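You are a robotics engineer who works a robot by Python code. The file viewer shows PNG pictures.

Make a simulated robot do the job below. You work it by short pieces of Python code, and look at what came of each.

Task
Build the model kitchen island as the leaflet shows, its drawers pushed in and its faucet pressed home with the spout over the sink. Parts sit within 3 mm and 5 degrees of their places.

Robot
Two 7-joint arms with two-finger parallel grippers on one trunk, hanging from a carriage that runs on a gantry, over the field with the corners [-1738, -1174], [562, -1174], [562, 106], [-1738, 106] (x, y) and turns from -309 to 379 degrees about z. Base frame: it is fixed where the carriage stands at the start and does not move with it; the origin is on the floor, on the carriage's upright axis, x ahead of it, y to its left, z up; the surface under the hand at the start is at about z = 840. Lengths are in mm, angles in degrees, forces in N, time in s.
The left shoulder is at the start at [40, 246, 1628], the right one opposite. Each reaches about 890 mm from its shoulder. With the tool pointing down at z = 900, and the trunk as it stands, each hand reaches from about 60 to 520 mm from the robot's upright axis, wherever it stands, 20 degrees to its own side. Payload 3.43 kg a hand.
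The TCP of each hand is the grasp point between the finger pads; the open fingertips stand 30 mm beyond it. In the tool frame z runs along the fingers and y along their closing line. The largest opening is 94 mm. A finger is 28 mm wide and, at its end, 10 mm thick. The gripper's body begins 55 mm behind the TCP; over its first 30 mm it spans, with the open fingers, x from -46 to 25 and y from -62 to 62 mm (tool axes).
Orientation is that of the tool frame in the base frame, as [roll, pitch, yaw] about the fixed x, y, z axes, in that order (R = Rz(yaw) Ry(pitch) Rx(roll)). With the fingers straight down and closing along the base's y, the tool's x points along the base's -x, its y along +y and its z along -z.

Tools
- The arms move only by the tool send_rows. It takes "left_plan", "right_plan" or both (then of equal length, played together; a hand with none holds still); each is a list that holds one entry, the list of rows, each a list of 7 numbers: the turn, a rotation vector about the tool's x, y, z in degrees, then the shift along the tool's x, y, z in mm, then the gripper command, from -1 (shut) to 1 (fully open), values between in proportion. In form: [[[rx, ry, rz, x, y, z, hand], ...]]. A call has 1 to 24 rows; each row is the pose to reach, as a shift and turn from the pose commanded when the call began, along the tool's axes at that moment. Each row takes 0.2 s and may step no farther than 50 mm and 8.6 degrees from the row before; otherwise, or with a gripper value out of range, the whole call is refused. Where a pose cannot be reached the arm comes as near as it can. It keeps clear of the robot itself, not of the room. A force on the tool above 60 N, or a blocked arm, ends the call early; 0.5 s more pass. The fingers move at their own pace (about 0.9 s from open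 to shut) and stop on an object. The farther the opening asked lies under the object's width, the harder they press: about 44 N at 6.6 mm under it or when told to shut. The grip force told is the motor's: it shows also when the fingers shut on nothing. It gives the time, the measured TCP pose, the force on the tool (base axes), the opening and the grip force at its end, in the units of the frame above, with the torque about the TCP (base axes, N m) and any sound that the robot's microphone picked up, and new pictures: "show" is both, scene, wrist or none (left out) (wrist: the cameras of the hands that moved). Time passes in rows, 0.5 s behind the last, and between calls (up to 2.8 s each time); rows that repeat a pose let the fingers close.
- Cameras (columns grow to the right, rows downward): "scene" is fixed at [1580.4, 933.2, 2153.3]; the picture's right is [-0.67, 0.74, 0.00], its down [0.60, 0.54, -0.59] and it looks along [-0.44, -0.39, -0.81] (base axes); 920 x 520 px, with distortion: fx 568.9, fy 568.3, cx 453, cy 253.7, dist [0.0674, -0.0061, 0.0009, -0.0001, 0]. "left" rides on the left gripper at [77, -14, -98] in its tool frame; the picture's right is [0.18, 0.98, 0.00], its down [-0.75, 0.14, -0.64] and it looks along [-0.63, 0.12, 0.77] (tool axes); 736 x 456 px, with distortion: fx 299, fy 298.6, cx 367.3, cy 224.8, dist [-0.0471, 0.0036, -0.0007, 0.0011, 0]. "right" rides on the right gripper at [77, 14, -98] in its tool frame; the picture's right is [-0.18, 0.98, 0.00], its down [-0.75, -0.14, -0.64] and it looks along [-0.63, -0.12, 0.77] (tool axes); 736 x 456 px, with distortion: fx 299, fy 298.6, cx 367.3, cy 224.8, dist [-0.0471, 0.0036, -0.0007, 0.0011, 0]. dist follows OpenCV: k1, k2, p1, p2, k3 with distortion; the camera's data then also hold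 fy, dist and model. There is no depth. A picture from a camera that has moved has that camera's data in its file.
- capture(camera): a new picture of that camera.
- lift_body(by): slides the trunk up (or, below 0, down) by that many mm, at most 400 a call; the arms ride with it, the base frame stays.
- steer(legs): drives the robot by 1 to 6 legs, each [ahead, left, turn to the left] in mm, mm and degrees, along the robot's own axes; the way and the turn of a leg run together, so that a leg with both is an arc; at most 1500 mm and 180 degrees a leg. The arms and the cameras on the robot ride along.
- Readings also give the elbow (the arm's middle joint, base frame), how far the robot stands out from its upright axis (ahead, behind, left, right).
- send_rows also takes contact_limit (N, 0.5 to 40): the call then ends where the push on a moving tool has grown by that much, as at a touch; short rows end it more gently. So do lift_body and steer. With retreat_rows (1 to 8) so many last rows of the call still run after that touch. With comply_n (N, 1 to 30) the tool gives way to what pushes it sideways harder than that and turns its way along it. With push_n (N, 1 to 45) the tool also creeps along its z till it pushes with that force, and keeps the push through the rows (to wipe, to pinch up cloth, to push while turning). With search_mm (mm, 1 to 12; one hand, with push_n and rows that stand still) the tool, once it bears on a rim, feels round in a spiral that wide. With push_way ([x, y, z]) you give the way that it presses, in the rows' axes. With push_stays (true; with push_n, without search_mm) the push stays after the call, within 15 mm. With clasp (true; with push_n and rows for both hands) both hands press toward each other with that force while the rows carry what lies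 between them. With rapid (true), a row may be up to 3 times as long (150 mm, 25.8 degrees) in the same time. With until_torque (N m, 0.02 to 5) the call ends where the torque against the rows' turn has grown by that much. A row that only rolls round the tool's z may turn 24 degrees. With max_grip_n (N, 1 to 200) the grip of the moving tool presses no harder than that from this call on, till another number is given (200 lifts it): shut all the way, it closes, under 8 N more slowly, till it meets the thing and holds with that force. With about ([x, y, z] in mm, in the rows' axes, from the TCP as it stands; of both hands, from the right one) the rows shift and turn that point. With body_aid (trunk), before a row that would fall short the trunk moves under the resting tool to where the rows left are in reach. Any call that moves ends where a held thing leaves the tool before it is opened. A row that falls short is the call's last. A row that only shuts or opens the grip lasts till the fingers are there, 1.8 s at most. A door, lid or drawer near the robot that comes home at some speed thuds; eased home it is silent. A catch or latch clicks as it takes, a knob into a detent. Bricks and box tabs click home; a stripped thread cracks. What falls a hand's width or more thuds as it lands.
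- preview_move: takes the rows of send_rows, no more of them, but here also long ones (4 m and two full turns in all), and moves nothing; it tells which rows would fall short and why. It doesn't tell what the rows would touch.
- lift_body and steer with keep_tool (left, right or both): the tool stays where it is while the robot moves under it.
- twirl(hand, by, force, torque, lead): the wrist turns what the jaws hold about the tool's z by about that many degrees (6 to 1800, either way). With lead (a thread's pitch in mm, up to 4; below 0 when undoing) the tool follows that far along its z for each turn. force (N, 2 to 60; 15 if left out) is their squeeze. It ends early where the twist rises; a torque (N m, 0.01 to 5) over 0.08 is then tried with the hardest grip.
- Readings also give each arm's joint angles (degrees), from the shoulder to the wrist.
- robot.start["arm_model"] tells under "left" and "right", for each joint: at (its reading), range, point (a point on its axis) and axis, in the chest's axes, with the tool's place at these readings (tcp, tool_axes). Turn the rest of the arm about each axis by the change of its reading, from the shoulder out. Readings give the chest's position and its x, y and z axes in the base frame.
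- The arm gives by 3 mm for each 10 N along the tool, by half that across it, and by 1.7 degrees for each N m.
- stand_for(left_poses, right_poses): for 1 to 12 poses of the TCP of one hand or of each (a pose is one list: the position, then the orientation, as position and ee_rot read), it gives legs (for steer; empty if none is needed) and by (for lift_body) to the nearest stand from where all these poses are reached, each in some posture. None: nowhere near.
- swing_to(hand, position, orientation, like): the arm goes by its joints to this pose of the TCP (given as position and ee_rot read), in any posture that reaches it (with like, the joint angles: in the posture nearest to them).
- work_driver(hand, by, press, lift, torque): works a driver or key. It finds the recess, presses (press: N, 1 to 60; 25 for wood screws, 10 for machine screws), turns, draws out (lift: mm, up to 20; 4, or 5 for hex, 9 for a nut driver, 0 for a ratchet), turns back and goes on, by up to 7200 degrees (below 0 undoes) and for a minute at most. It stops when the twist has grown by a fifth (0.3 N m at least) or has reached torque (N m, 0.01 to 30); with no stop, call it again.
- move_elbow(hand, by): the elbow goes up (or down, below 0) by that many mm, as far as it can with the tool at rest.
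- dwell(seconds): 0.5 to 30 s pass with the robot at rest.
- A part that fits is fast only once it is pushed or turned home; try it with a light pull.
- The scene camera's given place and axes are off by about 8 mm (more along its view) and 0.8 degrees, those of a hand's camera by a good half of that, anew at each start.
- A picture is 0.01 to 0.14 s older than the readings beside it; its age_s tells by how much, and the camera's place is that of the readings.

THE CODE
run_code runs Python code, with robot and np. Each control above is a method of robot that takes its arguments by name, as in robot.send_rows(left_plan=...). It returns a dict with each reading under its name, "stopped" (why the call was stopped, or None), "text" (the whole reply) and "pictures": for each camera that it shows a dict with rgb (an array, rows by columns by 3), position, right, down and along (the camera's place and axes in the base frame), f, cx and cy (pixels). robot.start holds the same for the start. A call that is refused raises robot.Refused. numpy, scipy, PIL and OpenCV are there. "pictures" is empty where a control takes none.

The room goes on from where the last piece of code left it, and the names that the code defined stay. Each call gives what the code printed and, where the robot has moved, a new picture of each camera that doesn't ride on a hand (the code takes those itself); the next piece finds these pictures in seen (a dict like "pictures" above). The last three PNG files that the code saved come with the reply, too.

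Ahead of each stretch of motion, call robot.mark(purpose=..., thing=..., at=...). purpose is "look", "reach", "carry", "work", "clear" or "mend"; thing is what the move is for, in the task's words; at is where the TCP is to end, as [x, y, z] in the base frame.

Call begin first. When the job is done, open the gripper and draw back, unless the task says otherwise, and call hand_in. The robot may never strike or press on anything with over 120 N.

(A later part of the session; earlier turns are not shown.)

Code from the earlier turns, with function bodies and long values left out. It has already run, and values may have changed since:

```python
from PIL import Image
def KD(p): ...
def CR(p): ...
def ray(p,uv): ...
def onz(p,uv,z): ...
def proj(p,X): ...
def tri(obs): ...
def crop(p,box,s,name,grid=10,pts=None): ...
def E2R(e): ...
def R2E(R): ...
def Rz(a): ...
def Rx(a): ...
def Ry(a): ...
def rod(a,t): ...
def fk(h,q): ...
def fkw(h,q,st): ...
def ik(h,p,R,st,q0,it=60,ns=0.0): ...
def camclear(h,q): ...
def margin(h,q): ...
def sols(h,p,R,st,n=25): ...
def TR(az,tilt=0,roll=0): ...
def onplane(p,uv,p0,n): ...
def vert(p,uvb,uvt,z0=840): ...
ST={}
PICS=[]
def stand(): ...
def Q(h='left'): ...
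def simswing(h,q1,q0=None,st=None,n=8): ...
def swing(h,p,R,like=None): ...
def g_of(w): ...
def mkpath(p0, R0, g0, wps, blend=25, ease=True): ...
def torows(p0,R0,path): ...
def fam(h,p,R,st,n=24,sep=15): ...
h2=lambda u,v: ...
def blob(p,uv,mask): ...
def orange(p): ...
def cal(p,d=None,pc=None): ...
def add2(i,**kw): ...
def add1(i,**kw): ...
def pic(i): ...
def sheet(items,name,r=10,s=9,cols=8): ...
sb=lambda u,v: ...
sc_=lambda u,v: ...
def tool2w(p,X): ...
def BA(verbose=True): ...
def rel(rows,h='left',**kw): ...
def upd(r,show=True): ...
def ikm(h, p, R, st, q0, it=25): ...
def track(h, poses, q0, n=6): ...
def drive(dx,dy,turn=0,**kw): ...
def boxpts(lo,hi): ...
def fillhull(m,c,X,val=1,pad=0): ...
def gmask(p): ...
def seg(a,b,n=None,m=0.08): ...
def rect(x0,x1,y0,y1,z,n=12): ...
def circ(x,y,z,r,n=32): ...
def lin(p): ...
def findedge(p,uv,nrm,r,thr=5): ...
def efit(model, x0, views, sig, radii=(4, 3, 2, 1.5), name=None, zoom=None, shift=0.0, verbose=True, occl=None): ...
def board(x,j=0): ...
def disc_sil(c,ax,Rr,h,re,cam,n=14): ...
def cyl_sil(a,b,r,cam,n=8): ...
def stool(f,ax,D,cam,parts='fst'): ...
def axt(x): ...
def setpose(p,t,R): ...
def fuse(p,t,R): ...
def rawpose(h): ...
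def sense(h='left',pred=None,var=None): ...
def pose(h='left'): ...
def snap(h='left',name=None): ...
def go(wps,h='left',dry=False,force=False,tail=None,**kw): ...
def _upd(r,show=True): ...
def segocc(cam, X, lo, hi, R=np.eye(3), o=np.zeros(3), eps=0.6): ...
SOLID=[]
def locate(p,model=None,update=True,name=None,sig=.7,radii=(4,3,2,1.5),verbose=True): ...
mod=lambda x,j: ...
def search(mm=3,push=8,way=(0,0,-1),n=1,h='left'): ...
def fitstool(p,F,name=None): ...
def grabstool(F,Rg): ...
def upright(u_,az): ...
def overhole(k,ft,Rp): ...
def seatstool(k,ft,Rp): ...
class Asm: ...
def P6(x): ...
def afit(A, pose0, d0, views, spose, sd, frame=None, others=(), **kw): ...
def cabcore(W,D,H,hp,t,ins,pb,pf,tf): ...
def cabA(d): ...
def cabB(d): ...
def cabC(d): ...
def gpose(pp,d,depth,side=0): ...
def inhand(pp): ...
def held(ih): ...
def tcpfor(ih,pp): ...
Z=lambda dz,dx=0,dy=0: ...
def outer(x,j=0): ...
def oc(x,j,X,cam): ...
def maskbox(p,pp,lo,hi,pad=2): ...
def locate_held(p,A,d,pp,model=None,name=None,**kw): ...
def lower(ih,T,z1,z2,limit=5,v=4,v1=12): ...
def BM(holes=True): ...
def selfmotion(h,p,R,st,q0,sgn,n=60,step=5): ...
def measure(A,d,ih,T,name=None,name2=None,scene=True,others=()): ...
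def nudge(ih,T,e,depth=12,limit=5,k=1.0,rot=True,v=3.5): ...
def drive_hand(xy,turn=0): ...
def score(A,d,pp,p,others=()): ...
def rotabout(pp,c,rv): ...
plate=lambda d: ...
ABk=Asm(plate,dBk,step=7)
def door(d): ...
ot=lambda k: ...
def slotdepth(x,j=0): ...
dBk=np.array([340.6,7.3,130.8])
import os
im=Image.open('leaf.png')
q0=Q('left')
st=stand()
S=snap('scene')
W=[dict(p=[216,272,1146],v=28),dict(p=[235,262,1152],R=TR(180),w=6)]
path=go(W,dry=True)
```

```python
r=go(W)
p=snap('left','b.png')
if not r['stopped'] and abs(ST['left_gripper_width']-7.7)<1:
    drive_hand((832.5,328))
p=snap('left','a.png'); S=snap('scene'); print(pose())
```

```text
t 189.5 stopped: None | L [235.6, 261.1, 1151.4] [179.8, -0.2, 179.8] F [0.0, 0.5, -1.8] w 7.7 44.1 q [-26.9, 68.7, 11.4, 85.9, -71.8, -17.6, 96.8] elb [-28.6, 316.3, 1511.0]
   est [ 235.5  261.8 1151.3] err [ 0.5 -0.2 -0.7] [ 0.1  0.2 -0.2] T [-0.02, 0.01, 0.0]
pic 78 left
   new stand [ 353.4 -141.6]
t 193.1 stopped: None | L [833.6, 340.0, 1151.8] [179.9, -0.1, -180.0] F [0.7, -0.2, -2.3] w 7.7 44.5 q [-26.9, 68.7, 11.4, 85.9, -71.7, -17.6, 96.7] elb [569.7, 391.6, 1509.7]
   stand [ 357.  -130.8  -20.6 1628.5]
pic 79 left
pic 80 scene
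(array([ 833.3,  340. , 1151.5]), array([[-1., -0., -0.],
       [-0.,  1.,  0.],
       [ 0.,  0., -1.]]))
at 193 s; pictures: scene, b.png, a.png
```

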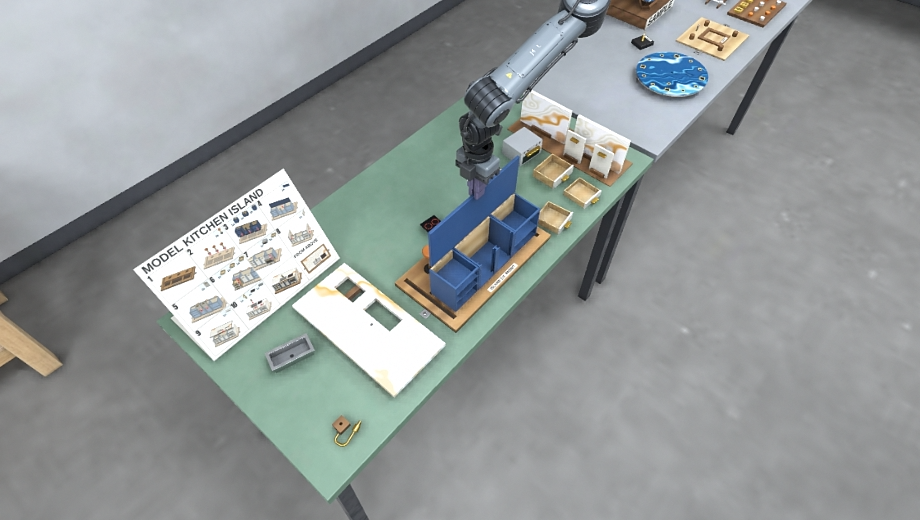

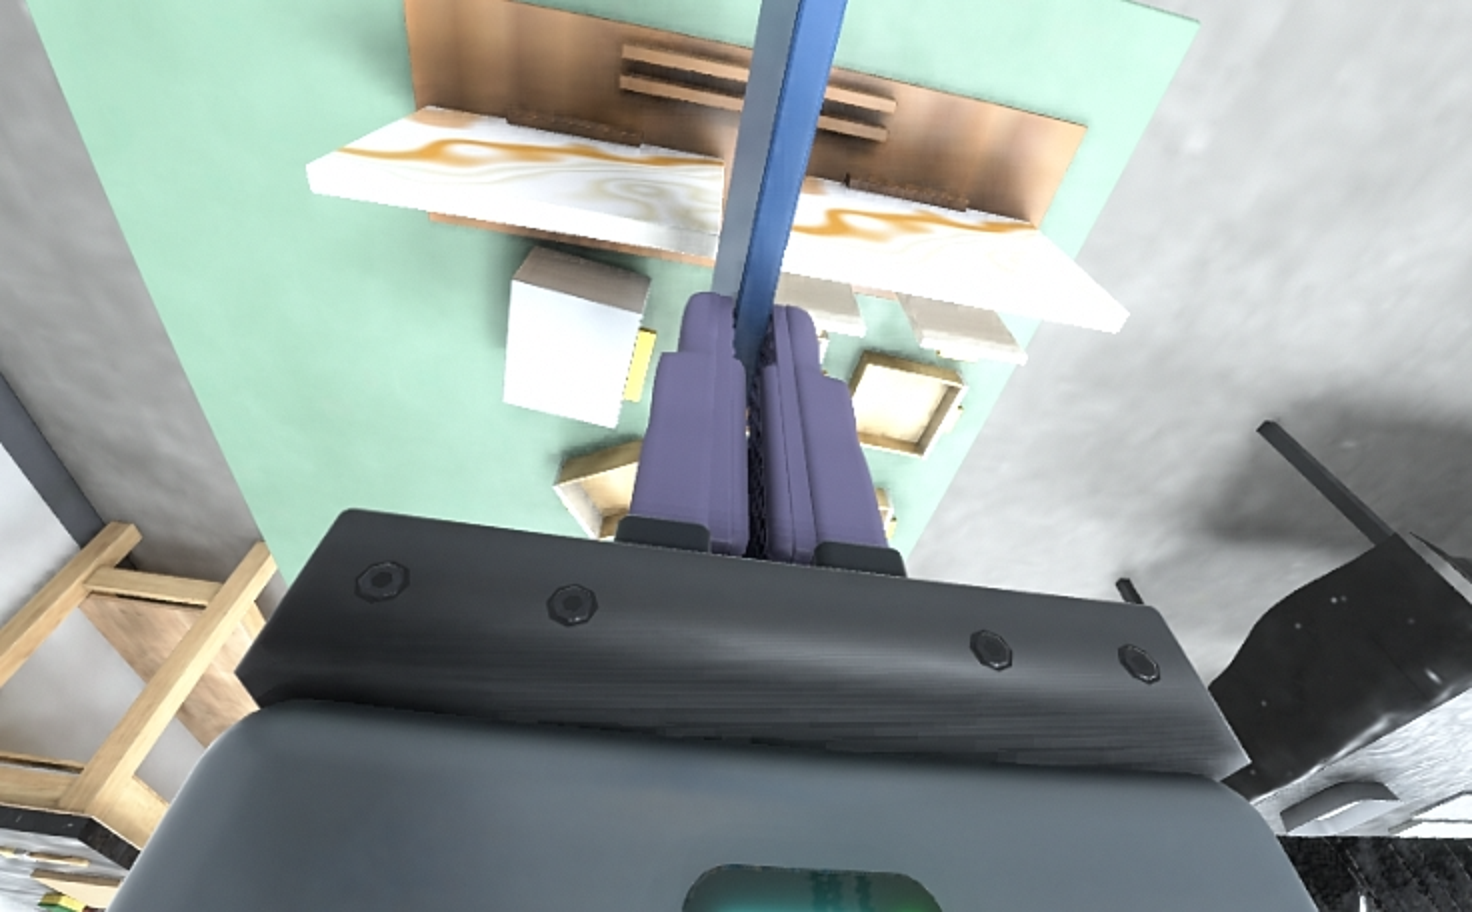

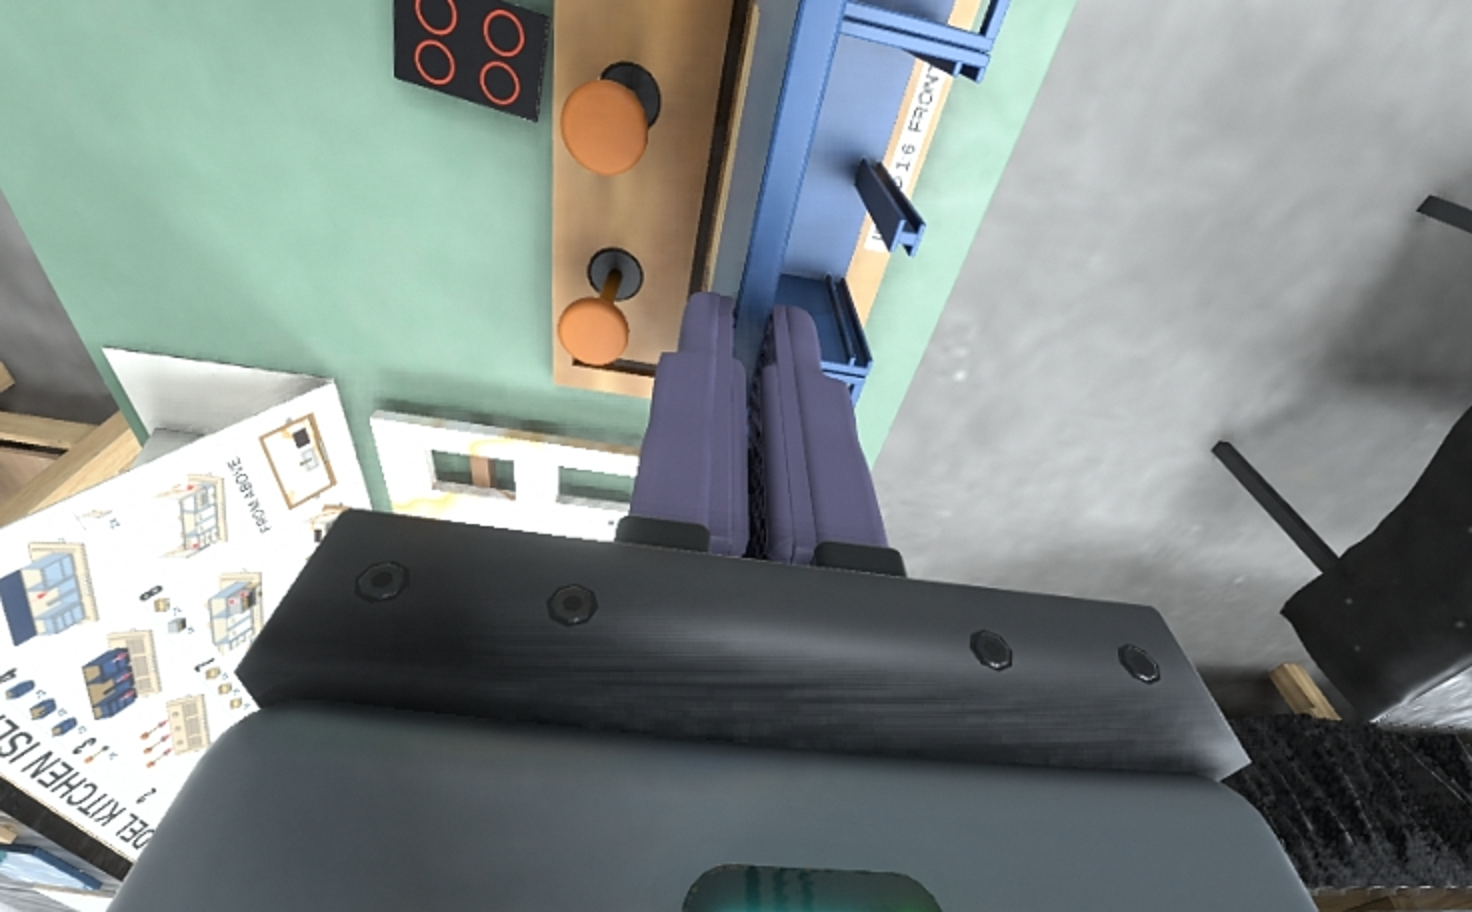

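```python
t,R=pose()
p=PICS[79]; S=PICS[80]
pp0=np.r_[t[0]+1.2,t[1],t[2]-28.7+4-130.8,0,0,0]
oth=[(t+[-50,-65,25],t+[50,65,260]),(t+[-15,-20,-29],t+[15,20,30])]
pp,dd=afit(ABk,pp0,dBk,[p,S],[2,1,1.5,1.5,.7,.7],[.5,.1,.5],others=oth,name='a.png',radii=(3,2,1.5),shift=.7)
ih=inhand(pp); print(ih)
locate_held(p,ABk,dBk,pp,name='b.png')
print(held(ih))
```

```text
fit [834.59, 339.25, 994.11, -0.66, -0.33, 0.02, 340.87, 7.3, 131.19]
sd  [0.69, 0.33, 0.89, 0.11, 0.29, 0.13, 0.56, 0.09, 0.6]
views [(7, 0.15, [0.0, -0.1, -0.0]), (81, 0.25, [0.0, 0.1, -0.0])]
(array([ -1.6,  -0.9, 157.4]), array([[-1., -0.,  0.],
       [-0.,  1.,  0.],
       [-0.,  0., -1.]]))
fit [-0.01, -0.07, 0.45, -0.02, -0.02, -0.01]
sd  [0.34, 0.31, 0.52, 0.06, 0.06, 0.05]
views [(95, 0.25, [-0.0, -0.0, 0.0])]
[834.5 339.4 993.7  -0.6  -0.3   0. ]
at 193 s; pictures: a.png, b.png
```

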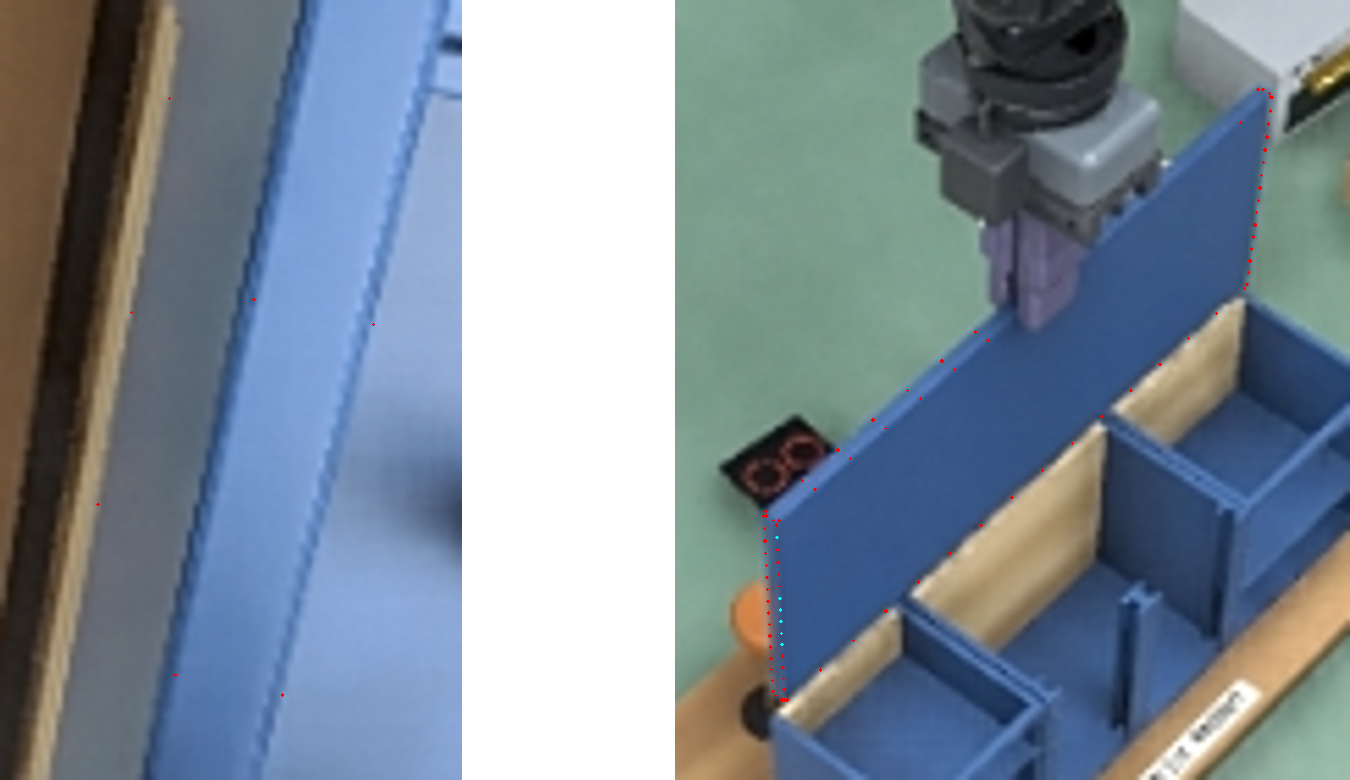

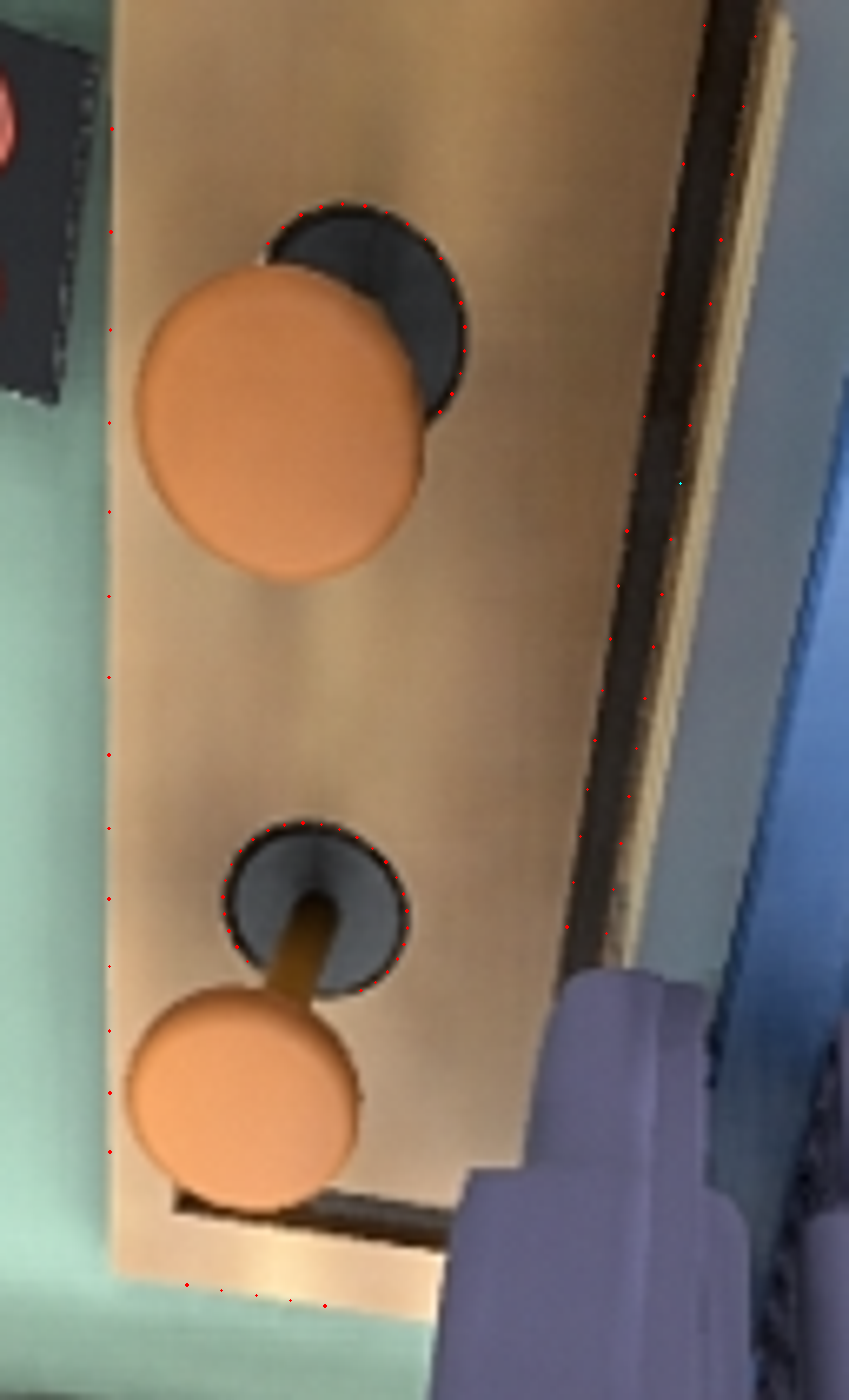

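```python
TBk=np.array([832.5,330.2,855.7,0,0,0.])
ABk=Asm(plate,dBk,step=7)
p1,R1=tcpfor(ih,TBk+Z(132,0,-3)); p2,R2=tcpfor(ih,TBk+Z(95,0,-2)); p3,R3=tcpfor(ih,TBk+Z(5,0,-.3))
r=go([dict(p=p1,R=R1,v=10),dict(p=p2,v=20),dict(p=p3,v=20)],contact_limit=5)
print(held(ih)-TBk)
ih2,e=measure(ABk,dBk,ih,TBk,name='a.png',name2='b.png',others=SOLID)
S=PICS[-1]; crop(S,(385,150,560,335),7,'c.png')
```

```text
t 199.3 stopped: None | L [830.7, 327.9, 1018.4] [179.5, -0.4, -179.9] F [-0.2, -0.3, -1.7] w 7.7 43.3 q [-6.7, 55.3, -10.0, 63.8, -58.9, -23.7, 79.1] elb [584.3, 340.7, 1428.1]
   est [ 831.5  328.5 1018.6] err [-0.7 -0.3  0.5] [-0.3 -0.   0.1] T [0.03, 0.0, -0.04]
[-0.6 -1.5  5.5 -0.3 -0.   0.1]
pic 81 left
fit [-0.88, -0.06, -0.02, -0.01, 0.01, -0.05]
sd  [0.25, 0.21, 0.41, 0.06, 0.06, 0.07]
views [(50, 0.19, [-0.0, -0.0, -0.0])]
HAND  [0.27, -1.35, 5.25, -0.3, -0.03, 0.21]
pic 82 scene
SCENE [-0.22, -2.63, 5.25, -0.28, -0.02, 0.22]
at 199 s; pictures: scene, a.png, b.png, c.png
```

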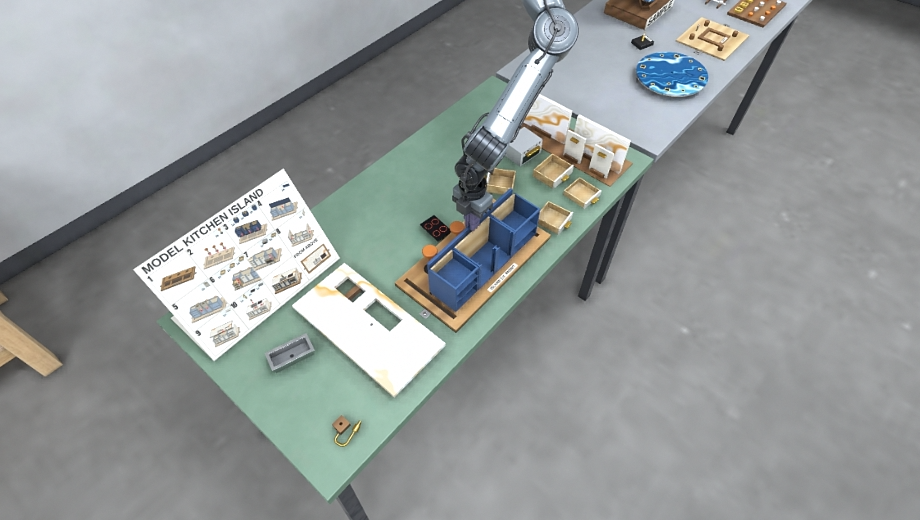

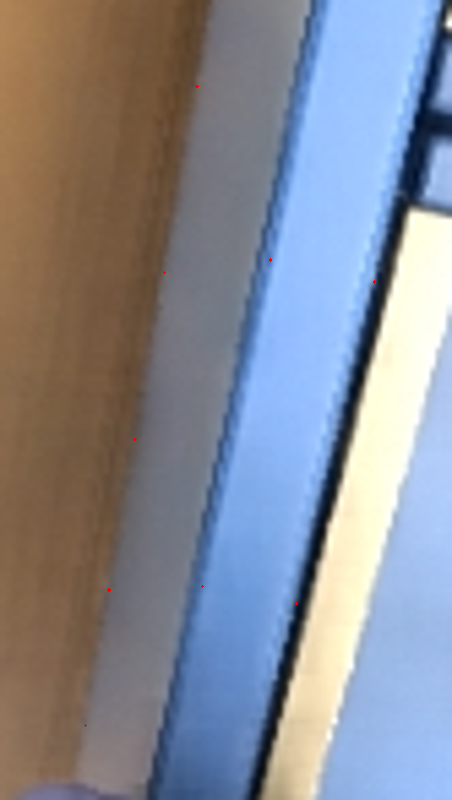

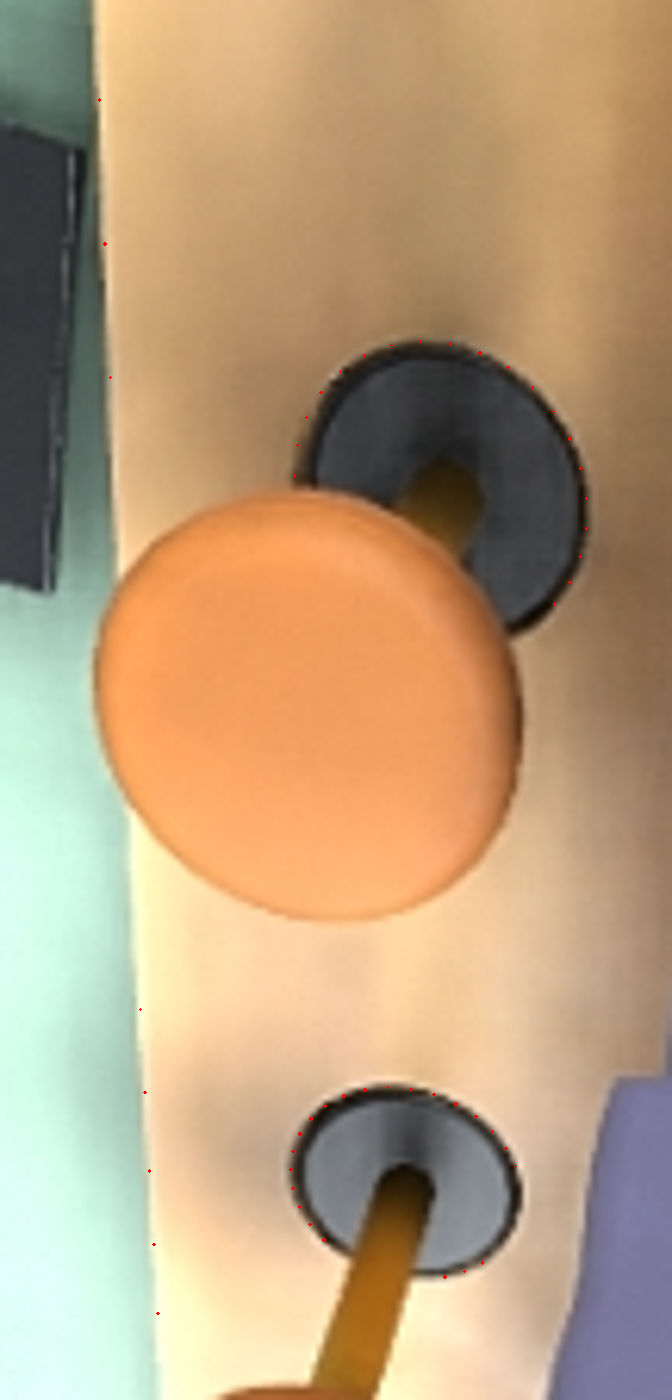

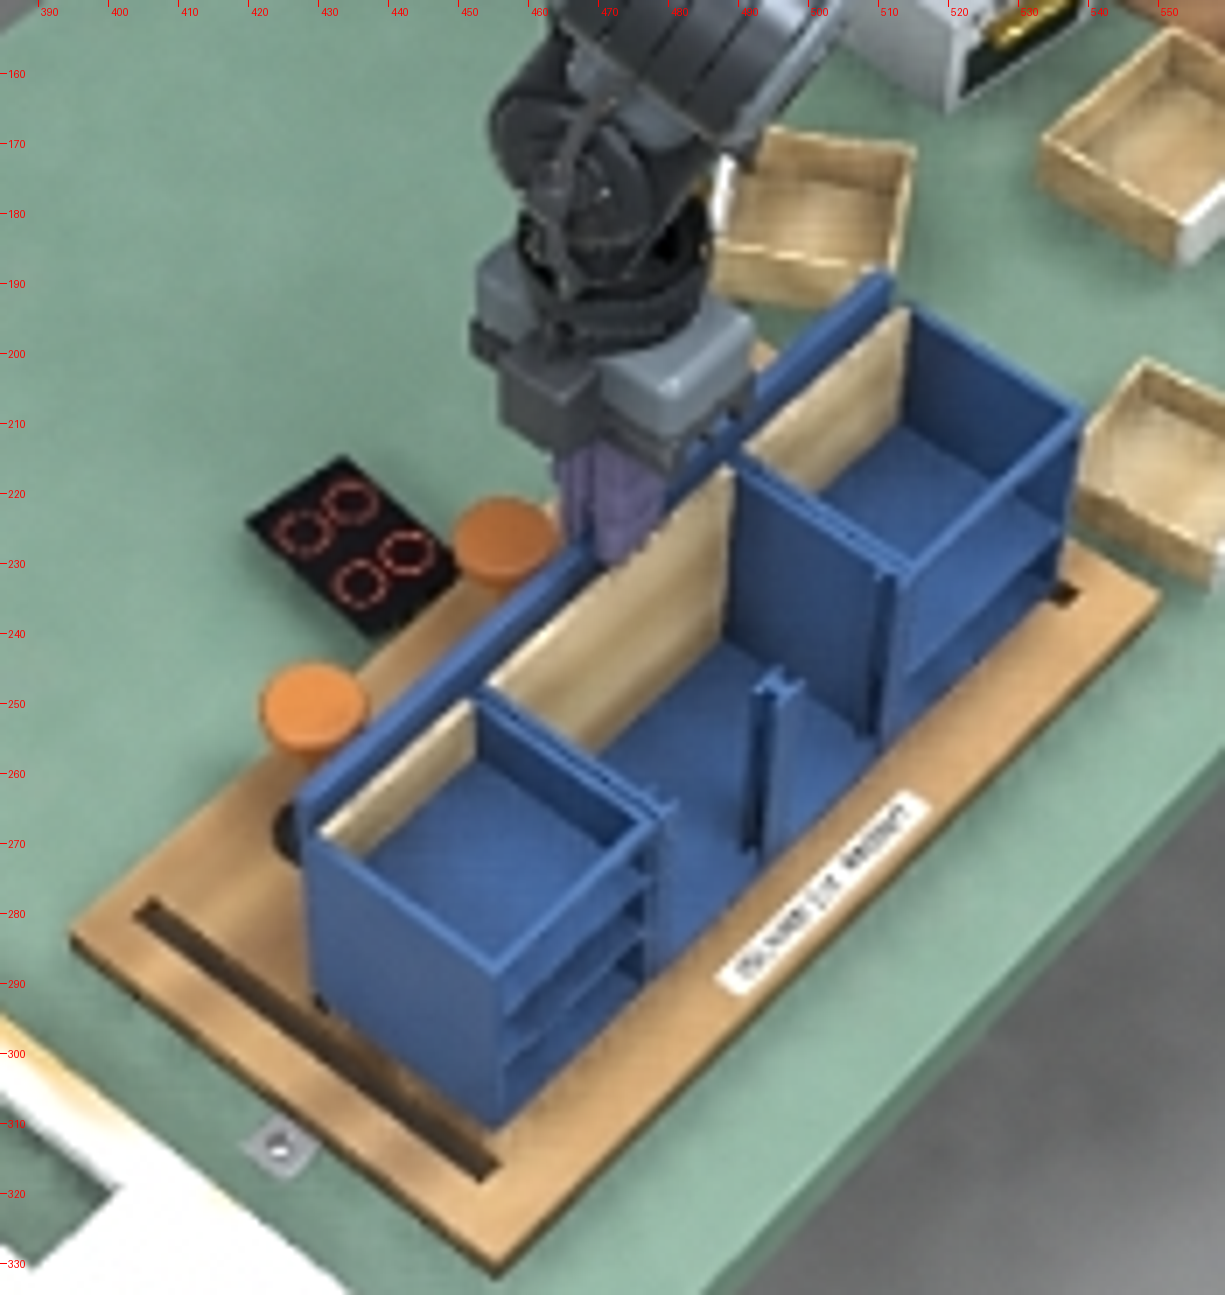

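```python
ih=ih2
r,e=nudge(ih,TBk,[0.0,-1.5],depth=4.0,limit=4,v=2.5)
ih2,e=measure(ABk,dBk,ih,TBk,others=SOLID)
Image.fromarray(PICS[-2]['rgb']).resize((1472,912),Image.BICUBIC).save('a.png'); print(pose()[0])
```

```text
t 201.2 stopped: stopped in row 7 (left hand): the force on the tool changed by as much as was asked; the commanded pose now lies on the row's line, as far along as the tool got | L [831.5, 329.4, 1013.9] [178.9, -0.4, -180.0] F [-0.7, 1.1, -2.7] w 7.7 43.9 q [-5.9, 54.6, -10.8, 62.7, -58.0, -24.4, 78.3] elb [587.5, 336.0, 1425.3]
   est [ 832.1  329.3 1013.5] err [-0.3  0.   4.1] [ 0.4 -0.   0.1] T [0.0, -0.01, 0.0]
   held-target [0.02, 1.18, 0.1, 0.37, -0.03, 0.13]
pic 83 left
fit [-1.15, -0.35, 0.51, -0.02, 0.01, -0.07]
sd  [0.25, 0.22, 0.42, 0.06, 0.06, 0.08]
views [(55, 0.18, [-0.0, -0.0, 0.0])]
HAND  [1.19, 1.01, -0.42, 0.2, 0.06, -0.13]
pic 84 scene
SCENE [-0.54, -0.27, -0.38, 0.2, 0.07, -0.07]
[ 833.2  329.6 1013. ]
at 201 s; pictures: scene, a.png
```

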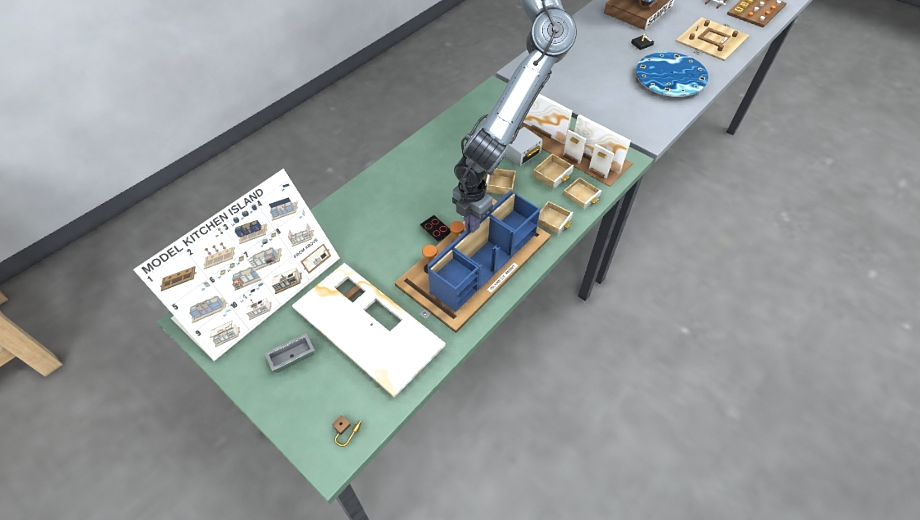

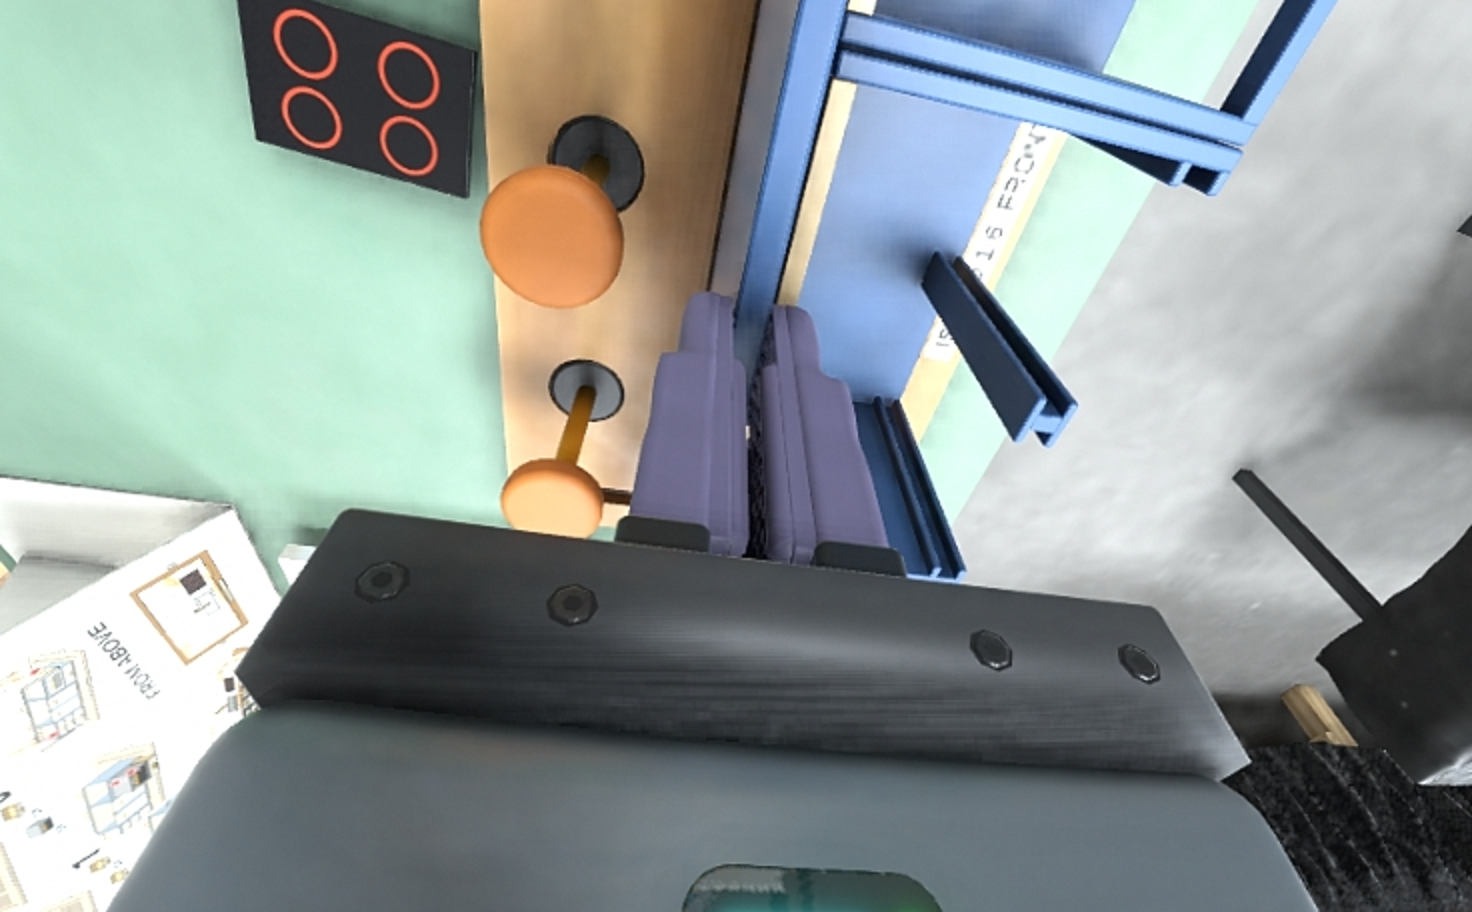

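```python
ih=ih2
cur=held(ih); tg=cur.copy(); tg[:3]+=[-0.2,-0.9,0.6]
p1,R1=tcpfor(ih,tg); tg[2]=TBk[2]-4.3; p2,R2=tcpfor(ih,tg)
r=go([dict(p=p1,R=R1,n=2),dict(p=p2,v=2,sm=1)],contact_limit=4); print(held(ih)-TBk)
ih2,e=measure(ABk,dBk,ih,TBk,others=SOLID)
Image.fromarray(PICS[-2]['rgb']).resize((1472,912),Image.BICUBIC).save('a.png'); print(pose()[0])
```

```text
t 203.1 stopped: stopped in row 6 (left hand): the force on the tool changed by as much as was asked; the commanded pose now lies on the row's line, as far along as the tool got | L [830.2, 328.2, 1010.2] [178.9, -0.4, -180.0] F [0.2, 0.2, -2.0] w 7.7 43.7 q [-6.1, 54.4, -10.9, 62.6, -57.6, -24.4, 78.1] elb [587.3, 333.3, 1427.1]
   est [ 830.8  328.8 1010.2] err [-2.2  0.   1.2] [-0.   0.  -0.1] T [-0.01, -0.04, -0.05]
[-1.4  0.1 -3.1  0.2  0.1 -0.2]
pic 85 left
fit [-1.06, 0.23, -0.25, -0.01, 0.03, -0.03]
sd  [0.25, 0.2, 0.4, 0.06, 0.07, 0.06]
views [(52, 0.17, [-0.0, 0.0, -0.0])]
HAND  [-0.22, 0.32, -3.17, 0.33, 0.05, 0.06]
pic 86 scene
SCENE [-1.99, -1.62, -3.11, 0.32, 0.04, -0.0]
[ 831.9  328.5 1010.5]
at 203 s; pictures: scene, a.png
```

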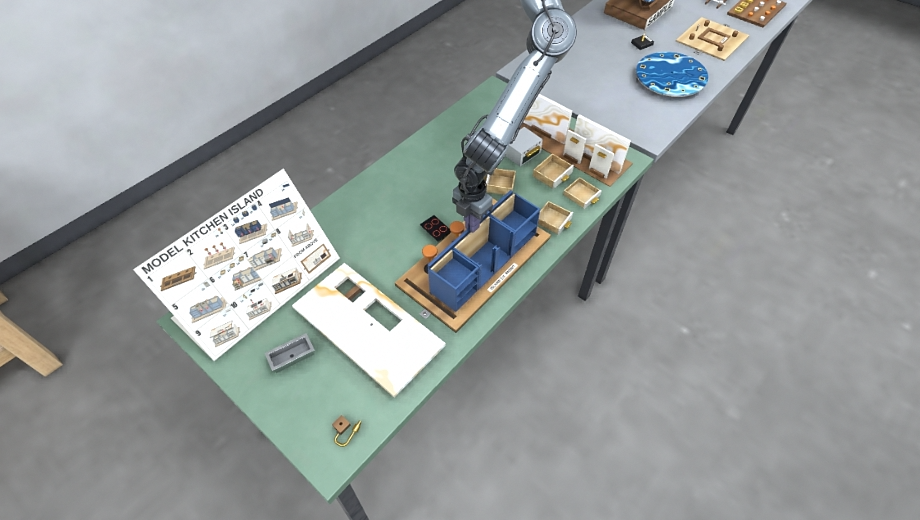

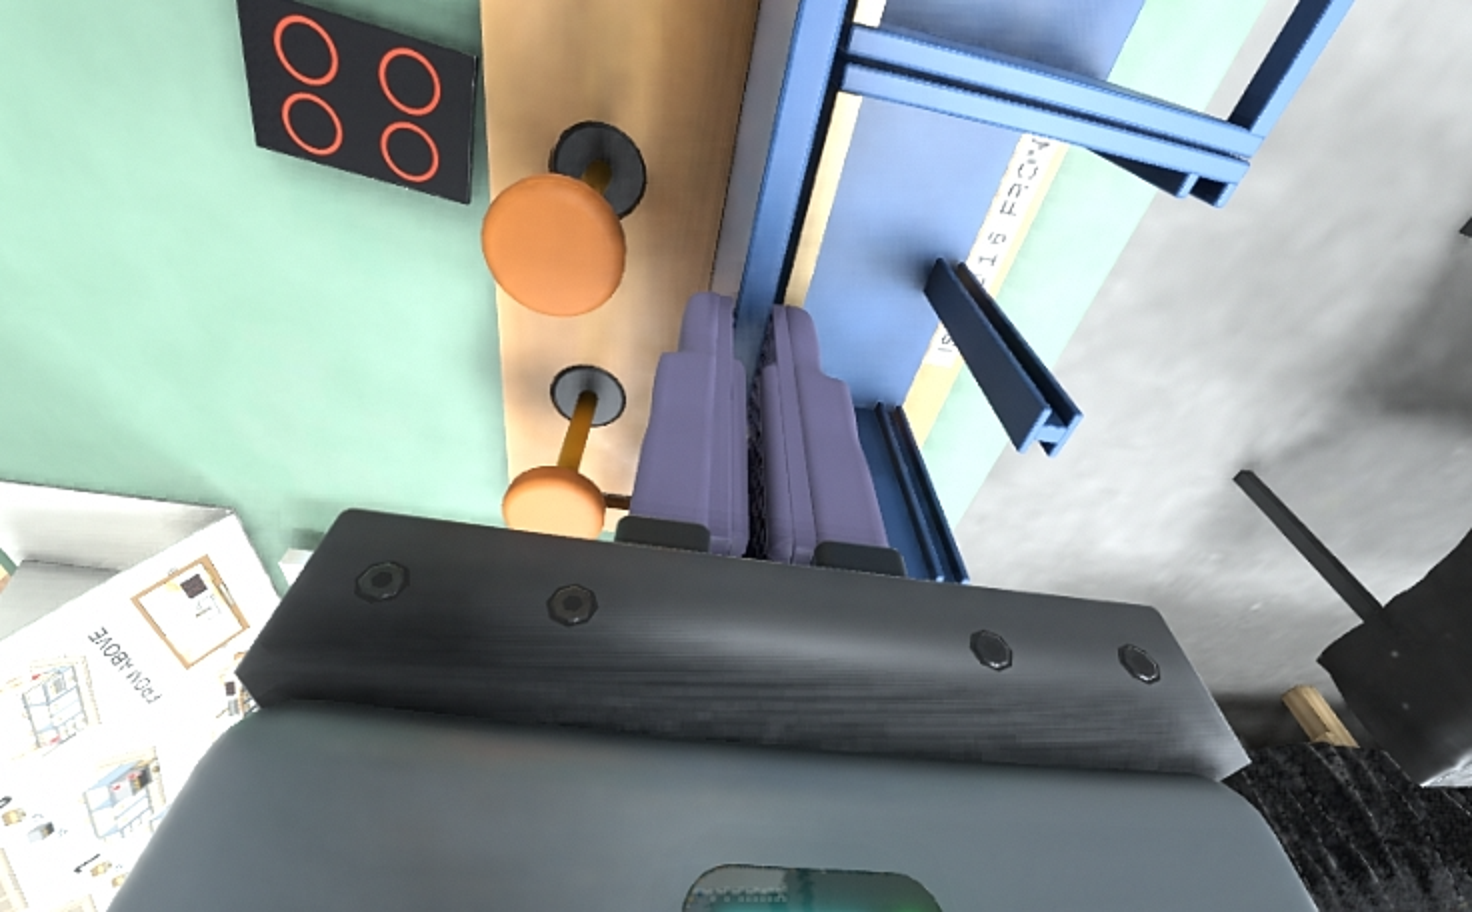

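```python
robot.mark(purpose='clear',thing='back panel',at=[832,329,1020])
r=rel([[0,0,0,0,0,0,g_of(16)],[0,0,0,0,0,-4,g_of(18)],[0,0,0,0,0,-12,g_of(22)]])
p=snap('left','a.png'); S=snap('scene'); crop(S,(385,150,560,335),7,'c.png')
pp,dd=afit(ABk,TBk+Z(-8.5),dBk,[p],[.1,1,.3,.7,.3,.3],[.01,.1,3],others=SOLID,name='b.png',radii=(4,3,2,1.5),shift=.5)
```

```text
t 205.5 stopped: None | L [831.3, 328.5, 1022.0] [178.9, -0.4, -180.0] F [0.5, 0.3, 0.1] w 22.5 0.0 q [-7.5, 55.6, -9.6, 65.3, -59.0, -24.5, 80.1] elb [582.7, 341.4, 1429.4]
   T [-0.02, 0.0, -0.01]
pic 87 left
pic 88 scene
fit [832.5, 330.44, 847.18, 0.05, 0.02, -0.05, 340.6, 7.24, 126.52]
sd  [0.1, 0.27, 0.3, 0.24, 0.3, 0.11, 0.01, 0.12, 3.86]
views [(17, 0.14, [0.0, 0.0, -0.0])]
at 206 s; pictures: scene, a.png, c.png, b.png
```

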